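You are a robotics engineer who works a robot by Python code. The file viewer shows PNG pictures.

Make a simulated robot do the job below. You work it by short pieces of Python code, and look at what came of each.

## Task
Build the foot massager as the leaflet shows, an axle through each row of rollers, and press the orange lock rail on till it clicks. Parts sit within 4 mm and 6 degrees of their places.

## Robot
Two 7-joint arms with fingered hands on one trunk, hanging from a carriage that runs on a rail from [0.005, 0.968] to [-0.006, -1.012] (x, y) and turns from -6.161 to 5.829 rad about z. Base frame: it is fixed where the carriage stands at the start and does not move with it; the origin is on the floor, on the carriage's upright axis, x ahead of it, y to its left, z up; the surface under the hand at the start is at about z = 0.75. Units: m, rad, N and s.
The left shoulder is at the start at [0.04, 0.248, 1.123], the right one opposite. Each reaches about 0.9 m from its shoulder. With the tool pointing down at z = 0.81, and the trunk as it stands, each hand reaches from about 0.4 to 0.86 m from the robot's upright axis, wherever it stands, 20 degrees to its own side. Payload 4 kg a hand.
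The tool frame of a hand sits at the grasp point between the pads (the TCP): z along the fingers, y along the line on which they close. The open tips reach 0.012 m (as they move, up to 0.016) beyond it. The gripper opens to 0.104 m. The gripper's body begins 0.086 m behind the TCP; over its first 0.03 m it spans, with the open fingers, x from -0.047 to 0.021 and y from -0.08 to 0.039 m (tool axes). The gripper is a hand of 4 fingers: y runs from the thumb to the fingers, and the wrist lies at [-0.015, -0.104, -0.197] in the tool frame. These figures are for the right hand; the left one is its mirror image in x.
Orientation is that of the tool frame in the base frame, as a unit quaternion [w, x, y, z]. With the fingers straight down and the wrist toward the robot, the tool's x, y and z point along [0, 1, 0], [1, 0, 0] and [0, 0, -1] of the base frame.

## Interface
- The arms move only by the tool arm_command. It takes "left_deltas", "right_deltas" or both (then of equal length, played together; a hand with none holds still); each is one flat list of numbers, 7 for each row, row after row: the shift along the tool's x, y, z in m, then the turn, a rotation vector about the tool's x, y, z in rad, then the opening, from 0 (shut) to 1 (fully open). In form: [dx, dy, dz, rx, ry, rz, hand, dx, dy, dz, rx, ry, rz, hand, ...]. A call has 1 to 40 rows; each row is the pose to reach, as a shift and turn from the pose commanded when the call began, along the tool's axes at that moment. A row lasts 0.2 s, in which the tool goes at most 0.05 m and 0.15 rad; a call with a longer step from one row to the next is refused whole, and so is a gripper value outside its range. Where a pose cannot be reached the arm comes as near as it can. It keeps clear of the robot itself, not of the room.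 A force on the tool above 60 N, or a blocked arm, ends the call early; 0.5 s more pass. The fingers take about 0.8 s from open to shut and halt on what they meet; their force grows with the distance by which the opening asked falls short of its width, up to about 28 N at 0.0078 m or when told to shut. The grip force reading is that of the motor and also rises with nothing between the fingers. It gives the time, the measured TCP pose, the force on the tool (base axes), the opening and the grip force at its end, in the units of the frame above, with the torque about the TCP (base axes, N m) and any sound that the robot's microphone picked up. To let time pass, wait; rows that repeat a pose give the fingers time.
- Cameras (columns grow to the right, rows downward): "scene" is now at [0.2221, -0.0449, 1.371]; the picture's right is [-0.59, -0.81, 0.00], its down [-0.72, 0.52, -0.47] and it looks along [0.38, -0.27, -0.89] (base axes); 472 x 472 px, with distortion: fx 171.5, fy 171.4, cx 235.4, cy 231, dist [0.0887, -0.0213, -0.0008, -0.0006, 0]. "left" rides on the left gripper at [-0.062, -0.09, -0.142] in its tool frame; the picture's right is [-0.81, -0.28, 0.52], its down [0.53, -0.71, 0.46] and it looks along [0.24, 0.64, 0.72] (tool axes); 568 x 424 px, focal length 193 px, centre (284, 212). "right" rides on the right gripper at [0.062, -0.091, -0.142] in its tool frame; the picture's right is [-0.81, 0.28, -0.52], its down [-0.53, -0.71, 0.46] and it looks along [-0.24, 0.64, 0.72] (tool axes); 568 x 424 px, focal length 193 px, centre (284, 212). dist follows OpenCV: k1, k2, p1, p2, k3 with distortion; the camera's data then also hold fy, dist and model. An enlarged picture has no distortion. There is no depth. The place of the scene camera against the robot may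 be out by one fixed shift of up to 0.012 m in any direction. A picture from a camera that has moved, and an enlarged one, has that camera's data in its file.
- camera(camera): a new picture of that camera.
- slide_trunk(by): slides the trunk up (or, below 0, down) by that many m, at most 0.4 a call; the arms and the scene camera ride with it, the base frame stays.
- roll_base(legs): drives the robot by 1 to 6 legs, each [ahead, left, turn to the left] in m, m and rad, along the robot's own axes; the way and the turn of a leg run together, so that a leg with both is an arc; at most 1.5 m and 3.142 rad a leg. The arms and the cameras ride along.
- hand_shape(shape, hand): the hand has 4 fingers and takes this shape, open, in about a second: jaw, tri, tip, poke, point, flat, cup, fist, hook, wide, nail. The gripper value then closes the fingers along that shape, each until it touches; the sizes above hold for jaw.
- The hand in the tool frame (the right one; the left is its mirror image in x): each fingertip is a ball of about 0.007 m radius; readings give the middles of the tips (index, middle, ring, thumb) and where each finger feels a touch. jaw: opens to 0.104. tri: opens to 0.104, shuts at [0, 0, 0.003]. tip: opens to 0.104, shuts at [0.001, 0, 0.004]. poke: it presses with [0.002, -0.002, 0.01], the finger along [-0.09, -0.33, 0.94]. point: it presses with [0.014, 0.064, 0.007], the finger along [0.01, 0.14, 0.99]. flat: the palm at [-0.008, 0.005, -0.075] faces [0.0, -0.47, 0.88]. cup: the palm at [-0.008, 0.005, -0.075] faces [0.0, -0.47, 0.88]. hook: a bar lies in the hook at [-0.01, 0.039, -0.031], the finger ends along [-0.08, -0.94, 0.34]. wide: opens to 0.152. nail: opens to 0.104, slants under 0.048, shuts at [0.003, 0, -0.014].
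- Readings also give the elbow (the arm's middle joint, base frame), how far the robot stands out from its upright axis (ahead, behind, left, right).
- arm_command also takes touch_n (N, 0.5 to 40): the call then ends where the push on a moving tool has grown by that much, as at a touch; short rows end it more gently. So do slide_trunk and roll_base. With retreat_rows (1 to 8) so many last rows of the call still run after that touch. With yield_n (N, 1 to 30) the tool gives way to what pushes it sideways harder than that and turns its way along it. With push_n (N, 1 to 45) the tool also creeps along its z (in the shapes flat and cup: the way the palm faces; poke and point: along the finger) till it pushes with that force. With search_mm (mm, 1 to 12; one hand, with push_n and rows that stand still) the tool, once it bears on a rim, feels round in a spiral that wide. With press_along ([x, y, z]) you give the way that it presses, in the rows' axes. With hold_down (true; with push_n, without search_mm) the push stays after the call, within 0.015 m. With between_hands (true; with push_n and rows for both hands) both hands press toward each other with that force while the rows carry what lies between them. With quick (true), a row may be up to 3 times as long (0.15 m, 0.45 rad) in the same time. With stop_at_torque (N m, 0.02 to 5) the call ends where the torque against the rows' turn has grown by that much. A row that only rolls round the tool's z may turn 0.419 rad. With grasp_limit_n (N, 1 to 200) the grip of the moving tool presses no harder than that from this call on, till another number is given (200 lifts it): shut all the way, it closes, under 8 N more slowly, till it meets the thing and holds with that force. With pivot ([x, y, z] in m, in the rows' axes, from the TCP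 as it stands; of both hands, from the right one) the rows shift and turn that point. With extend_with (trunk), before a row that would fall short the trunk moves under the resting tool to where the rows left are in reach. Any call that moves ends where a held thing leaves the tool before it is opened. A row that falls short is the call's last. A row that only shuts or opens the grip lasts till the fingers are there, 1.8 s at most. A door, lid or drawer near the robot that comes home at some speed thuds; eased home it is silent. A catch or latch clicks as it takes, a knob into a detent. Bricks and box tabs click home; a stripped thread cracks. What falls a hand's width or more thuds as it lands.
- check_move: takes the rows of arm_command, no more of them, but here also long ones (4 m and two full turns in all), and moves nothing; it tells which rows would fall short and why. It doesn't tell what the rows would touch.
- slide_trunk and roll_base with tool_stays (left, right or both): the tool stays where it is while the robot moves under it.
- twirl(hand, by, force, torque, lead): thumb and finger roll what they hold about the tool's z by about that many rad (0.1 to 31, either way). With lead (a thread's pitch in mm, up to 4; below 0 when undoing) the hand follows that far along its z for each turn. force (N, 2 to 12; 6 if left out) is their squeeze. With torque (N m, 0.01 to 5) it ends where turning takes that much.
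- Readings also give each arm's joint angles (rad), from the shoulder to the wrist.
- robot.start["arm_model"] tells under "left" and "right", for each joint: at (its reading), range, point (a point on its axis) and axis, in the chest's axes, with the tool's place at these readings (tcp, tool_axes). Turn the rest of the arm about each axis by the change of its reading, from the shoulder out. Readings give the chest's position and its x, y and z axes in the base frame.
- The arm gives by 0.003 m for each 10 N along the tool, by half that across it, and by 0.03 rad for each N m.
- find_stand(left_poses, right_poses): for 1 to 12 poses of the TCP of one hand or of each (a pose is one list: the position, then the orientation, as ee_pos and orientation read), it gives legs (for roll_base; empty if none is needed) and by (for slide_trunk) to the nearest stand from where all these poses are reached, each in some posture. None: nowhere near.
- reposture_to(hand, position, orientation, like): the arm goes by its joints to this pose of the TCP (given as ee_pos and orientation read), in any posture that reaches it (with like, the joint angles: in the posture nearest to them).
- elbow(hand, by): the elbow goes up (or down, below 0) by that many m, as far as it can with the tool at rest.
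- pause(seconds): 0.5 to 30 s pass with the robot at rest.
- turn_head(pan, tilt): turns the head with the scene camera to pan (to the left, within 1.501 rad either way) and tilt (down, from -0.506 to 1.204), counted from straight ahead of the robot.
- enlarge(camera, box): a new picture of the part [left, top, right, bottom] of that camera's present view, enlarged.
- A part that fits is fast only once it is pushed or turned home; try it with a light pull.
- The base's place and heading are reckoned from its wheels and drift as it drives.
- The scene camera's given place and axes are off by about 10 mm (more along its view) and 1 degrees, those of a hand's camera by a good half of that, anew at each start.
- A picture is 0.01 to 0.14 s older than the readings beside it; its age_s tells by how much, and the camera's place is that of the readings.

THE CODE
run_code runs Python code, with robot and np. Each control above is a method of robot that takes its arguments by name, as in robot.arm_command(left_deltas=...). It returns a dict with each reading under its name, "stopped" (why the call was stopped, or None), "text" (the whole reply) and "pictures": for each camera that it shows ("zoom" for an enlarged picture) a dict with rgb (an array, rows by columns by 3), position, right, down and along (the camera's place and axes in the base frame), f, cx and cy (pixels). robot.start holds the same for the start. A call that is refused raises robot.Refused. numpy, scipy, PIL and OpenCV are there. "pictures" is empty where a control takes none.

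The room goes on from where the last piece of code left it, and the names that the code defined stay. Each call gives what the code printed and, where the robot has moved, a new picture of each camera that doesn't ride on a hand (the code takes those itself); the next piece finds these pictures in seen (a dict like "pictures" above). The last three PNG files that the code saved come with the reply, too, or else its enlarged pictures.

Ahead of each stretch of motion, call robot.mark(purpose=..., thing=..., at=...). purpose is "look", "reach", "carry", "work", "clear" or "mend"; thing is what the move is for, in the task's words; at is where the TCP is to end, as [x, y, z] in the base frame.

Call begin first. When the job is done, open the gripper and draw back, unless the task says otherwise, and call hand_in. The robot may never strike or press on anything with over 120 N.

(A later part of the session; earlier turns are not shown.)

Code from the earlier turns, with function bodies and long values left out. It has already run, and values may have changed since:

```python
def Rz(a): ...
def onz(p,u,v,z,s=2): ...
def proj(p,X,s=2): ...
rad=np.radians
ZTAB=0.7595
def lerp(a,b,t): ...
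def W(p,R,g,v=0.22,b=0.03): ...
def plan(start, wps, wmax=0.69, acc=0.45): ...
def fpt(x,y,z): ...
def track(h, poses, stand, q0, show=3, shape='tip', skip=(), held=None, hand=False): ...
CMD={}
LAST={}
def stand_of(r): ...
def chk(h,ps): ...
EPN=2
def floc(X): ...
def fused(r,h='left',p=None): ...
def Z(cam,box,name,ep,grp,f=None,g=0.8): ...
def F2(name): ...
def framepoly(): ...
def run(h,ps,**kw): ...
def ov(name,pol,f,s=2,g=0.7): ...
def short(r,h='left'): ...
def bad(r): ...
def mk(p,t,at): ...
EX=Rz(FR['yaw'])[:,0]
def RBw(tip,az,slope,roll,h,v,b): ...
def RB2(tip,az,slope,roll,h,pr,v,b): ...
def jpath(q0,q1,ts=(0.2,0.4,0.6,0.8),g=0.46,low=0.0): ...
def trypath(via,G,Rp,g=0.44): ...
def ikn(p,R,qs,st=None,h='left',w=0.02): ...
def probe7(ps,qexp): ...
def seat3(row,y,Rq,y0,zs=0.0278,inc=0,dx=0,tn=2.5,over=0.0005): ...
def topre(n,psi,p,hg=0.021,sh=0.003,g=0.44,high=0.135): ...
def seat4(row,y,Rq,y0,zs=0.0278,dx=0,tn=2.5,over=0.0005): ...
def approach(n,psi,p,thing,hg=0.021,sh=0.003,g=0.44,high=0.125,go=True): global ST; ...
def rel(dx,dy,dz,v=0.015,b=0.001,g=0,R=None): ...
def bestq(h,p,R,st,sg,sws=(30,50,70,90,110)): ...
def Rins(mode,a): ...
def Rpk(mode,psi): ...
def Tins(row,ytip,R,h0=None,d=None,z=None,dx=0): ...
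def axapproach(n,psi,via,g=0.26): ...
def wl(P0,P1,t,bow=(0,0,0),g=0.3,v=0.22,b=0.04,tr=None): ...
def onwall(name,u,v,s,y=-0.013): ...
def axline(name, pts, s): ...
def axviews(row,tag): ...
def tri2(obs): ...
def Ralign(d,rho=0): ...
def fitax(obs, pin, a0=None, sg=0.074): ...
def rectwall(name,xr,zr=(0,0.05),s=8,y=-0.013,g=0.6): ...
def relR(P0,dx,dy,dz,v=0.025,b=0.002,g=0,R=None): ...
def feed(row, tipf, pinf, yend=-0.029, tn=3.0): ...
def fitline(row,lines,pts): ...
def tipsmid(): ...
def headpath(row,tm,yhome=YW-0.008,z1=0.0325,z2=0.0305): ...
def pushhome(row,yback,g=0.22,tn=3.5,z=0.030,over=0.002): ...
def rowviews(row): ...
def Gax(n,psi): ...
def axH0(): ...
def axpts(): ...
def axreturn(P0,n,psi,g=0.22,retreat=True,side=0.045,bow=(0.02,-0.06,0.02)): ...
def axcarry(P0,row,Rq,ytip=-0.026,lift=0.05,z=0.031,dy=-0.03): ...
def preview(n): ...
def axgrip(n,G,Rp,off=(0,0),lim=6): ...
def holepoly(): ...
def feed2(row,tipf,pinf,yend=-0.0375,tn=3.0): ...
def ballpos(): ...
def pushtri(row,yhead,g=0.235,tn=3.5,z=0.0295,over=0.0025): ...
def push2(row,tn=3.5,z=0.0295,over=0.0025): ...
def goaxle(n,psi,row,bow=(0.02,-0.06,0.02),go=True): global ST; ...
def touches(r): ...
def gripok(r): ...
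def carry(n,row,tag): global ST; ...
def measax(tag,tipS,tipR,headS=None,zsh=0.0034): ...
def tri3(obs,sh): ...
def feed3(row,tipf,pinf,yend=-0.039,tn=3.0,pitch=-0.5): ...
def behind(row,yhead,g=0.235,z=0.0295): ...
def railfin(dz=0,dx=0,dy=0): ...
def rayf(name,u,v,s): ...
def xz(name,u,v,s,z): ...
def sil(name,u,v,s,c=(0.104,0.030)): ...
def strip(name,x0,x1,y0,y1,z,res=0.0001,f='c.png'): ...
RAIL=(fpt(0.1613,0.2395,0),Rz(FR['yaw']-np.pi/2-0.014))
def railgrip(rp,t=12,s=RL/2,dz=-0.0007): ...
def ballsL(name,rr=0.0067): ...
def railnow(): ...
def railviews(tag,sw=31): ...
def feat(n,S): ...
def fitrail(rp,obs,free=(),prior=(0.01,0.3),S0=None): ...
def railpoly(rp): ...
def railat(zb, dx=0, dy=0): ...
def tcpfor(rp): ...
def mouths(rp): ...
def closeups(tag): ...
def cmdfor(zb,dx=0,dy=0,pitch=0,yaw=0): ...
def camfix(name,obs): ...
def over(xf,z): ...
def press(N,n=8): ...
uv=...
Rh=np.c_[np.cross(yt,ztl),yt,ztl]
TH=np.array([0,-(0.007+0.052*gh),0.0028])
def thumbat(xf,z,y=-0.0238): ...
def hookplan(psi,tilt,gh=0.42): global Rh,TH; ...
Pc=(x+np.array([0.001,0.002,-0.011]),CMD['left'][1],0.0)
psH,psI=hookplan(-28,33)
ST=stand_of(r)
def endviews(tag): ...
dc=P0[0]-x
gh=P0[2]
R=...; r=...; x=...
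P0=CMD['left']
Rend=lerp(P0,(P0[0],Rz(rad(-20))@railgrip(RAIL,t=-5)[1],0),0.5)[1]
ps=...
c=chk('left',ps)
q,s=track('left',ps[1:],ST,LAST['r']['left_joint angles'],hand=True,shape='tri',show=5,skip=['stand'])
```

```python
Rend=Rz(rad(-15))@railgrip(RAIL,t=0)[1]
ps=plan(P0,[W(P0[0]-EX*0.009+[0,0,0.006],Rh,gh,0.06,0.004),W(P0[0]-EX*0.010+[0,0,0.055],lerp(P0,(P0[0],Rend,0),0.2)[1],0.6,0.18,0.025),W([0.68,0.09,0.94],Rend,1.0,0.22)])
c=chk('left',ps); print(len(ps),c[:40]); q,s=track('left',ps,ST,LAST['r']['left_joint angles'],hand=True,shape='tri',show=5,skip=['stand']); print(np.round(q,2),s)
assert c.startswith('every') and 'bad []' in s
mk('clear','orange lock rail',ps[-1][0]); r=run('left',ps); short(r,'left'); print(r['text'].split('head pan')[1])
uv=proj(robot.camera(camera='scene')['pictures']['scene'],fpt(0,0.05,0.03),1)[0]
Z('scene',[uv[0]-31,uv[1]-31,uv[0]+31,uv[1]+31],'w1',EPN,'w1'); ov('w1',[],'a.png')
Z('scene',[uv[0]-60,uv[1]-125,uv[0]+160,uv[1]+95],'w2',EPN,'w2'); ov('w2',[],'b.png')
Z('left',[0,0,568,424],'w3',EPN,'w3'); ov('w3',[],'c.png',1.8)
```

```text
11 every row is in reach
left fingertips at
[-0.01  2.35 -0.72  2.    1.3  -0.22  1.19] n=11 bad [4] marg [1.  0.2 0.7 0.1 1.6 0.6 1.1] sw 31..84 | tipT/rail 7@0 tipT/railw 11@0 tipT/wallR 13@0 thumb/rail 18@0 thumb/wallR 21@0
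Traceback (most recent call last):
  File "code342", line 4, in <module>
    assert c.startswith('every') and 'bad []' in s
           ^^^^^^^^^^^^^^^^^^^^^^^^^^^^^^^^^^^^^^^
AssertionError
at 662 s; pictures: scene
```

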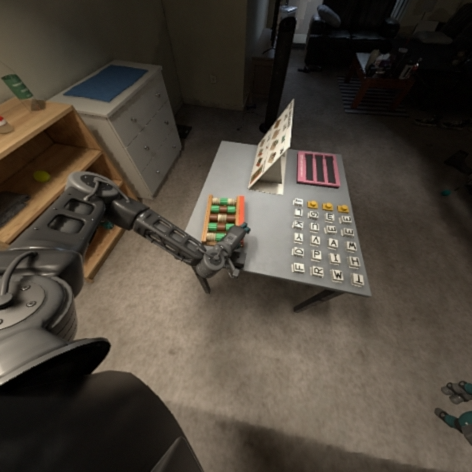

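```python
C=[]
for end,yaw,t in (([0.76,0.05,0.94],-25,8),([0.74,0.02,0.93],-40,8),([0.72,-0.02,0.94],-50,10),([0.78,0.10,0.93],-20,5)):
    Rend=Rz(rad(yaw))@railgrip(RAIL,t=t)[1]
    ps=plan(P0,[W(P0[0]-EX*0.009+[0,0,0.006],Rh,gh,0.06,0.004),W(P0[0]-EX*0.008+[0,0,0.055],lerp(P0,(P0[0],Rend,0),0.25)[1],0.6,0.18,0.025),W(end,Rend,1.0,0.22)])
    c=chk('left',ps); q,s=track('left',ps,ST,LAST['r']['left_joint angles'],hand=True,shape='tri',show=7,skip=['stand']); print(end,yaw,c[:22],np.round(q,2),s); C.append(ps)
```

```text
[0.76, 0.05, 0.94] -25 every row is in reach
 [ 0.26  1.56 -0.3   1.57  1.39 -1.05  0.36] n=12 bad [] marg [1.4 0.9 0.7 0.2 1.5 0.6 1.1] sw 76..88 | tipT/rail 6@0 tipT/railw 10@0 tipT/wallR 13@0 thumb/rail 17@0 thumb/wallR 20@0 thumb/stand2 21@0 thumb/railw 22@0
[0.74, 0.02, 0.93] -40 every row is in reach
 [-0.18  1.72 -0.03  1.61  1.66 -0.86  0.11] n=11 bad [] marg [1.  0.7 0.7 0.2 1.2 0.6 1.1] sw 67..84 | tipT/rail 6@0 tipT/railw 10@0 tipT/wallR 13@0 thumb/rail 17@0 thumb/wallR 20@0 thumb/stand2 21@0 thumb/railw 22@0
[0.72, -0.02, 0.94] -50 every row is in reach
 [ 0.32  1.37 -0.21  1.64  1.39 -1.24 -0.01] n=10 bad [] marg [1.1 0.9 0.7 0.2 1.5 0.6 1.1] sw 80..102 | tipT/rail 6@0 tipT/railw 11@0 tipT/wallR 13@0 thumb/rail 17@0 thumb/wallR 20@0 thumb/stand2 21@0 thumb/railw 23@0
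[0.78, 0.1, 0.93] -20 every row is in reach
 [ 0.17  1.7  -0.39  1.5   1.53 -0.83  0.36] n=13 bad [] marg [1.1 0.7 0.7 0.2 1.3 0.6 1.1] sw 63..84 | tipT/rail 6@0 tipT/railw 10@0 tipT/wallR 13@0 thumb/rail 17@0 thumb/wallR 20@0 thumb/stand2 21@0 thumb/railw 22@0
at 662 s; pictures: scene
```

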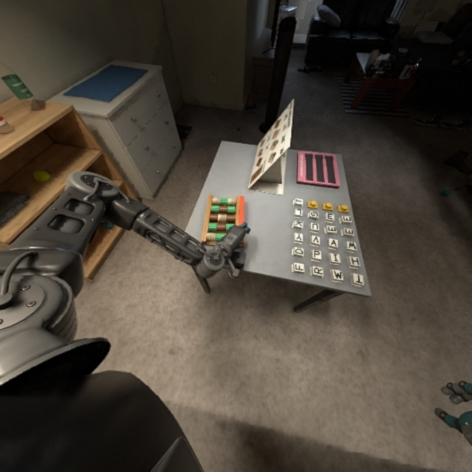

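```python
ps=C[0]; mk('clear','orange lock rail',ps[-1][0]); r=run('left',ps); short(r,'left'); print(r['text'].split('head pan')[1])
uv=proj(robot.camera(camera='scene')['pictures']['scene'],fpt(0,0.05,0.03),1)[0]
Z('scene',[uv[0]-31,uv[1]-31,uv[0]+31,uv[1]+31],'w1',EPN,'w1'); ov('w1',[],'a.png')
Z('scene',[uv[0]-60,uv[1]-125,uv[0]+160,uv[1]+95],'w2',EPN,'w2'); ov('w2',[],'b.png')
Z('left',[0,0,568,424],'w3',EPN,'w3'); ov('w3',[],'c.png',1.8)
```

```text
off: pos [-1.8  2.1 -0.9] rot [-0.06  0.22 -0.12]
  t 664.4 stop None F [0.7, 0.1, 0.3] w 0.1031 gf 0.1 q [1.312, 1.576, -1.363, 1.571, 1.407, -1.042, 0.351] elb [0.3849, 0.2669, 1.1668] []
, tilt: [0.799, 1.0]
at 664 s; pictures: scene, a.png, b.png, c.png
```

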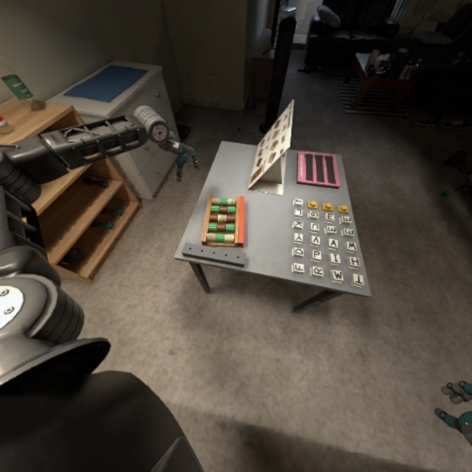

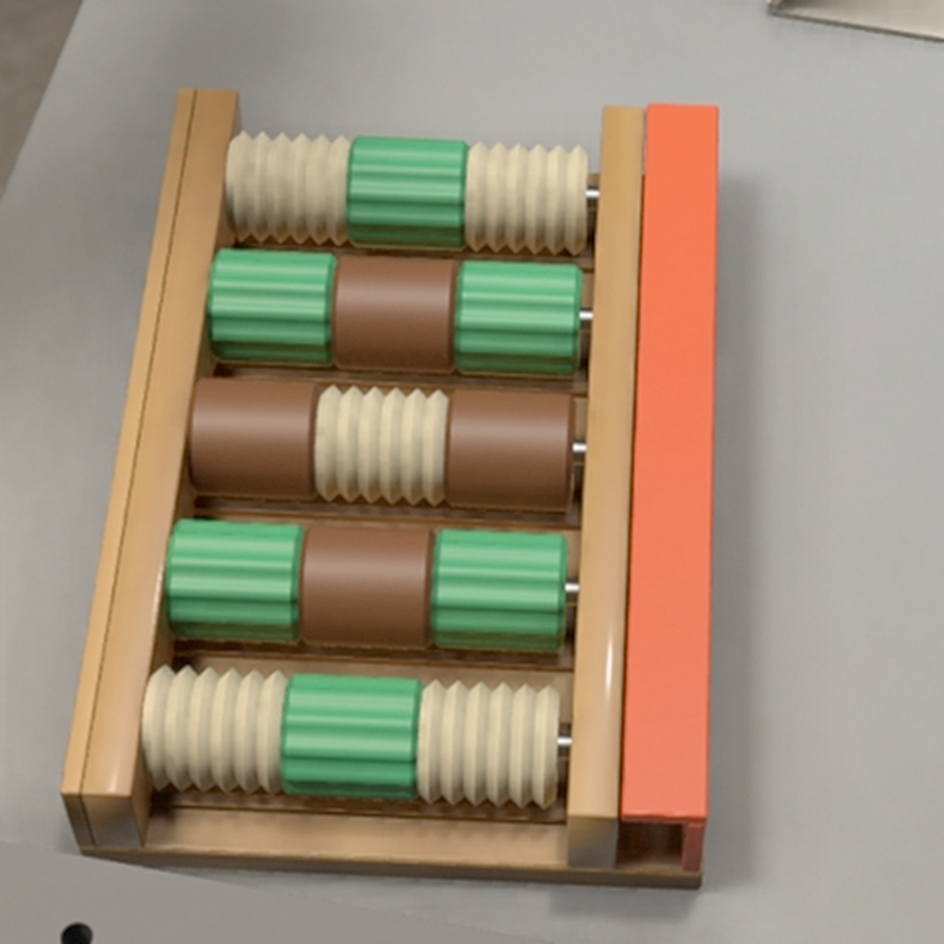

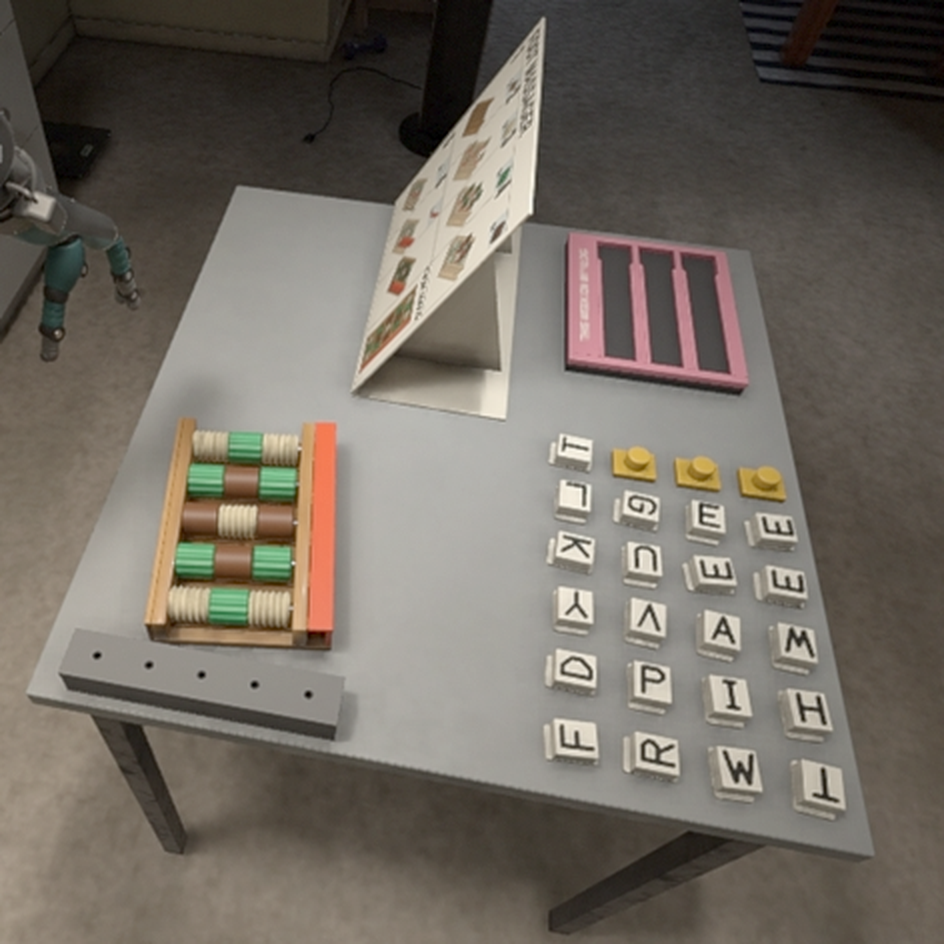

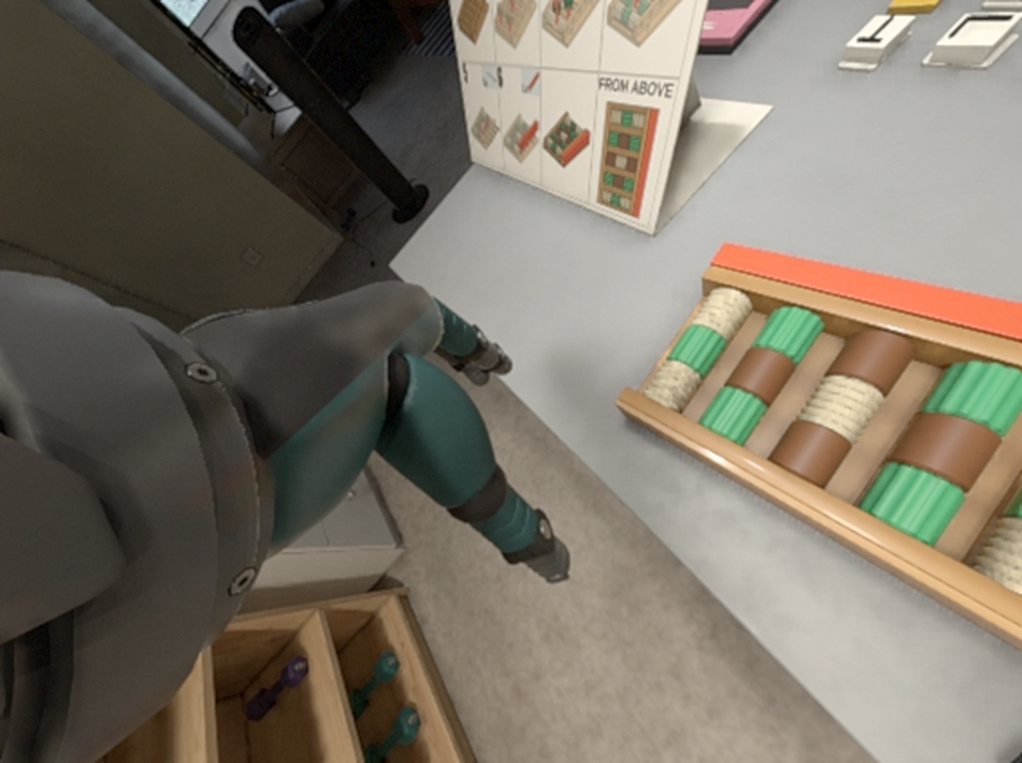

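```python
Z('left',[285,30,400,135],'w4',EPN,'w4'); ov('w4',[],'a.png',1.8,g=1.0)
Z('left',[375,120,455,190],'w5',EPN,'w5'); ov('w5',[],'b.png',1.8)
uv=proj(robot.camera(camera='scene')['pictures']['scene'],fpt(-0.125,-0.02,0.025),1)[0]; Z('scene',[uv[0]-8,uv[1]-8,uv[0]+8,uv[1]+8],'w6',EPN,'w6'); ov('w6',[],'c.png')
for n,u in dict(railFarL=(647,104),railFarR=(718,107),railNearL=(620,813),railNearR=(707,816)).items(): print(n,floc(onz(F2('w1'),*u,ZTAB+0.043,2)))
for n,u in dict(wallFarL=(603,106),wallFarR=(645,108),wallNearL=(568,815),wallNearR=(617,817)).items(): print(n,floc(onz(F2('w1'),*u,ZTAB+0.041,2)))
rows={5:[(228,186),(348,190),(466,194),(587,198)],4:[(209,305),(333,310),(455,314),(580,318)],3:[(190,437),(316,443),(447,448),(572,452)],2:[(166,578),(301,583),(431,588),(566,592)],1:[(142,728),(282,734),(419,740),(558,745)]}
for k,L in rows.items(): print(k,[np.round(floc(onz(F2('w1'),*u,ZTAB+0.032,2))[:2]*1000,1).tolist() for u in L])
```

```text
railFarL [ 0.1344 -0.0137  0.043 ]
railFarR [ 0.1345 -0.0372  0.043 ]
railNearL [-0.1328 -0.0142  0.043 ]
railNearR [-0.1325 -0.0383  0.043 ]
wallFarL [0.1345 0.0009 0.041 ]
wallFarR [ 0.1345 -0.0131  0.041 ]
wallNearL [-0.1331  0.0001  0.041 ]
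wallNearR [-0.133  -0.0135  0.041 ]
5 [[100.0, 122.5], [100.7, 83.1], [101.2, 44.3], [101.9, 4.6]]
4 [[49.6, 122.6], [49.9, 83.2], [50.5, 44.4], [51.2, 4.7]]
3 [[-2.7, 122.2], [-2.7, 83.5], [-2.4, 43.2], [-1.7, 4.8]]
2 [[-54.8, 122.9], [-54.4, 82.8], [-54.0, 44.3], [-53.2, 4.3]]
1 [[-106.5, 123.1], [-106.3, 83.0], [-106.2, 43.8], [-105.7, 4.1]]
at 664 s; pictures: a.png, b.png, c.png
```

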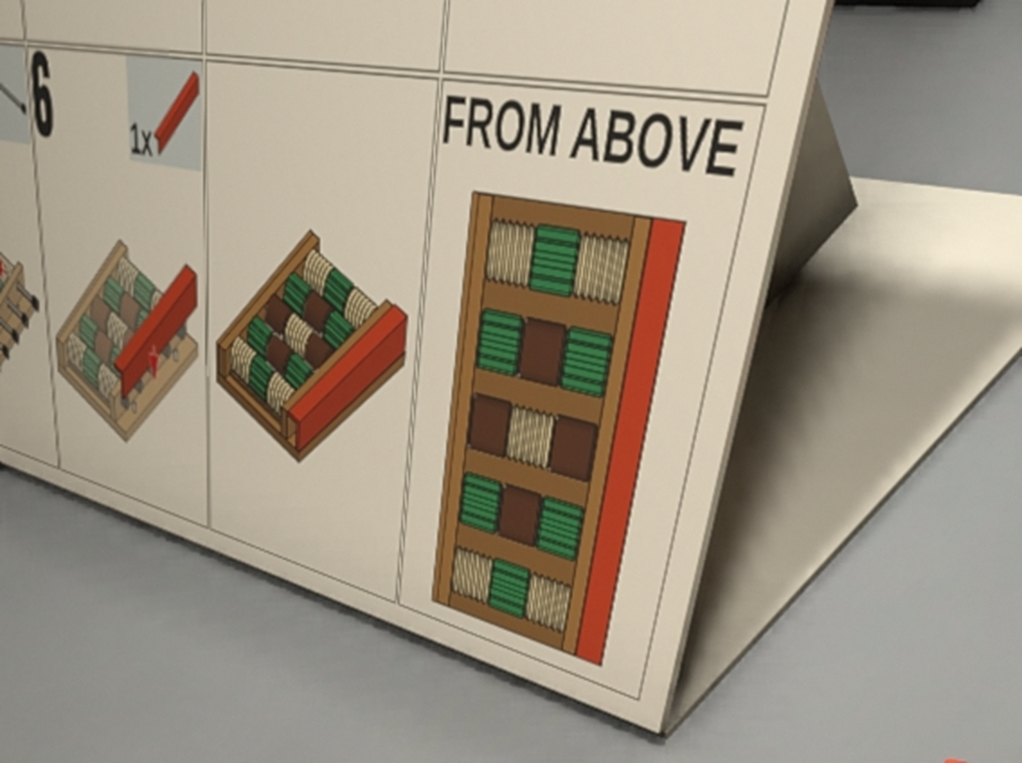

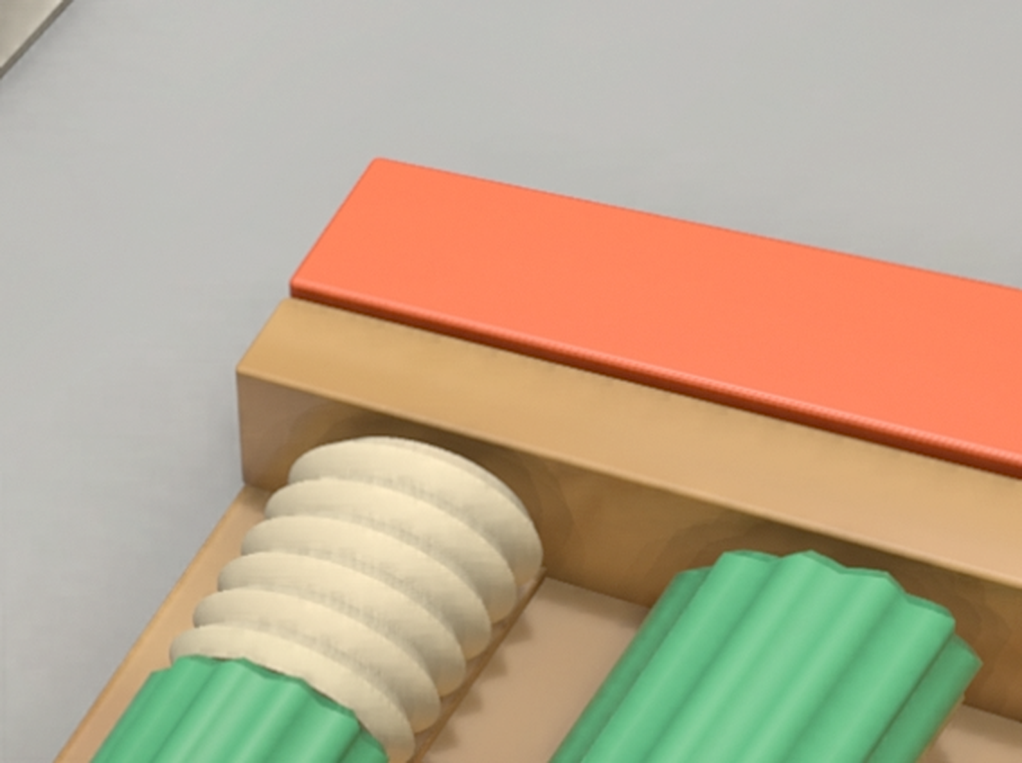

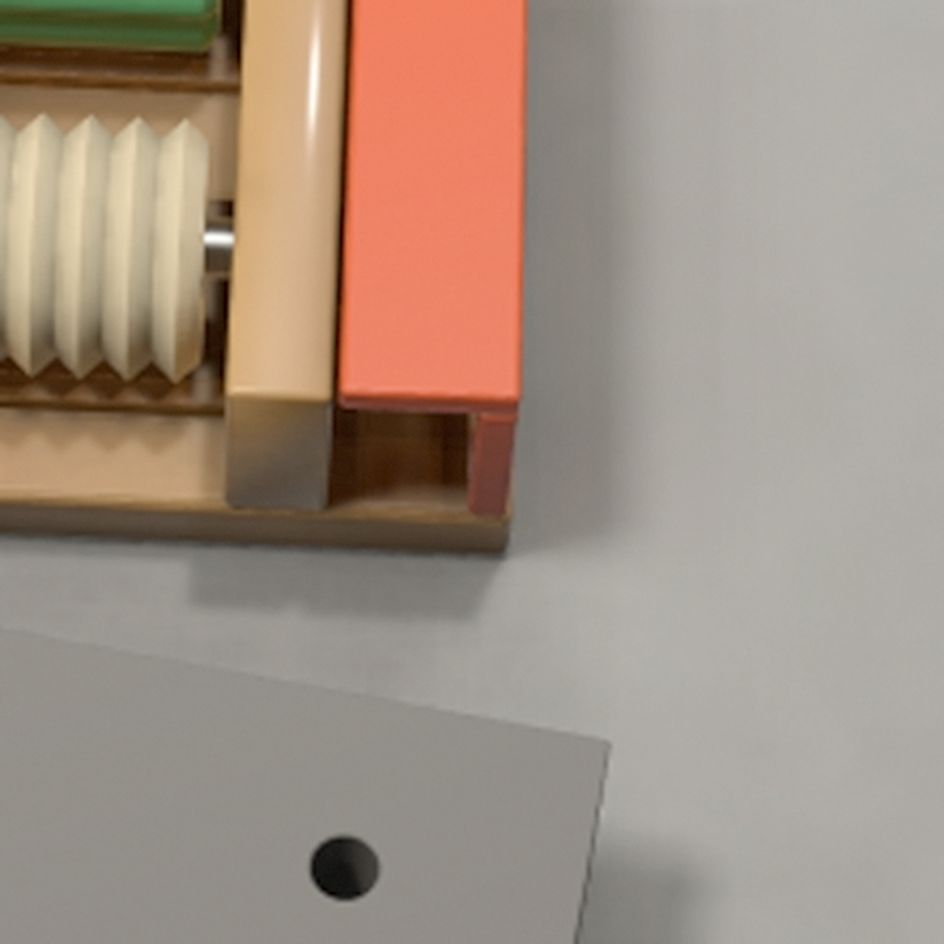

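Request:
hand_in()

```text
Handed in.
```

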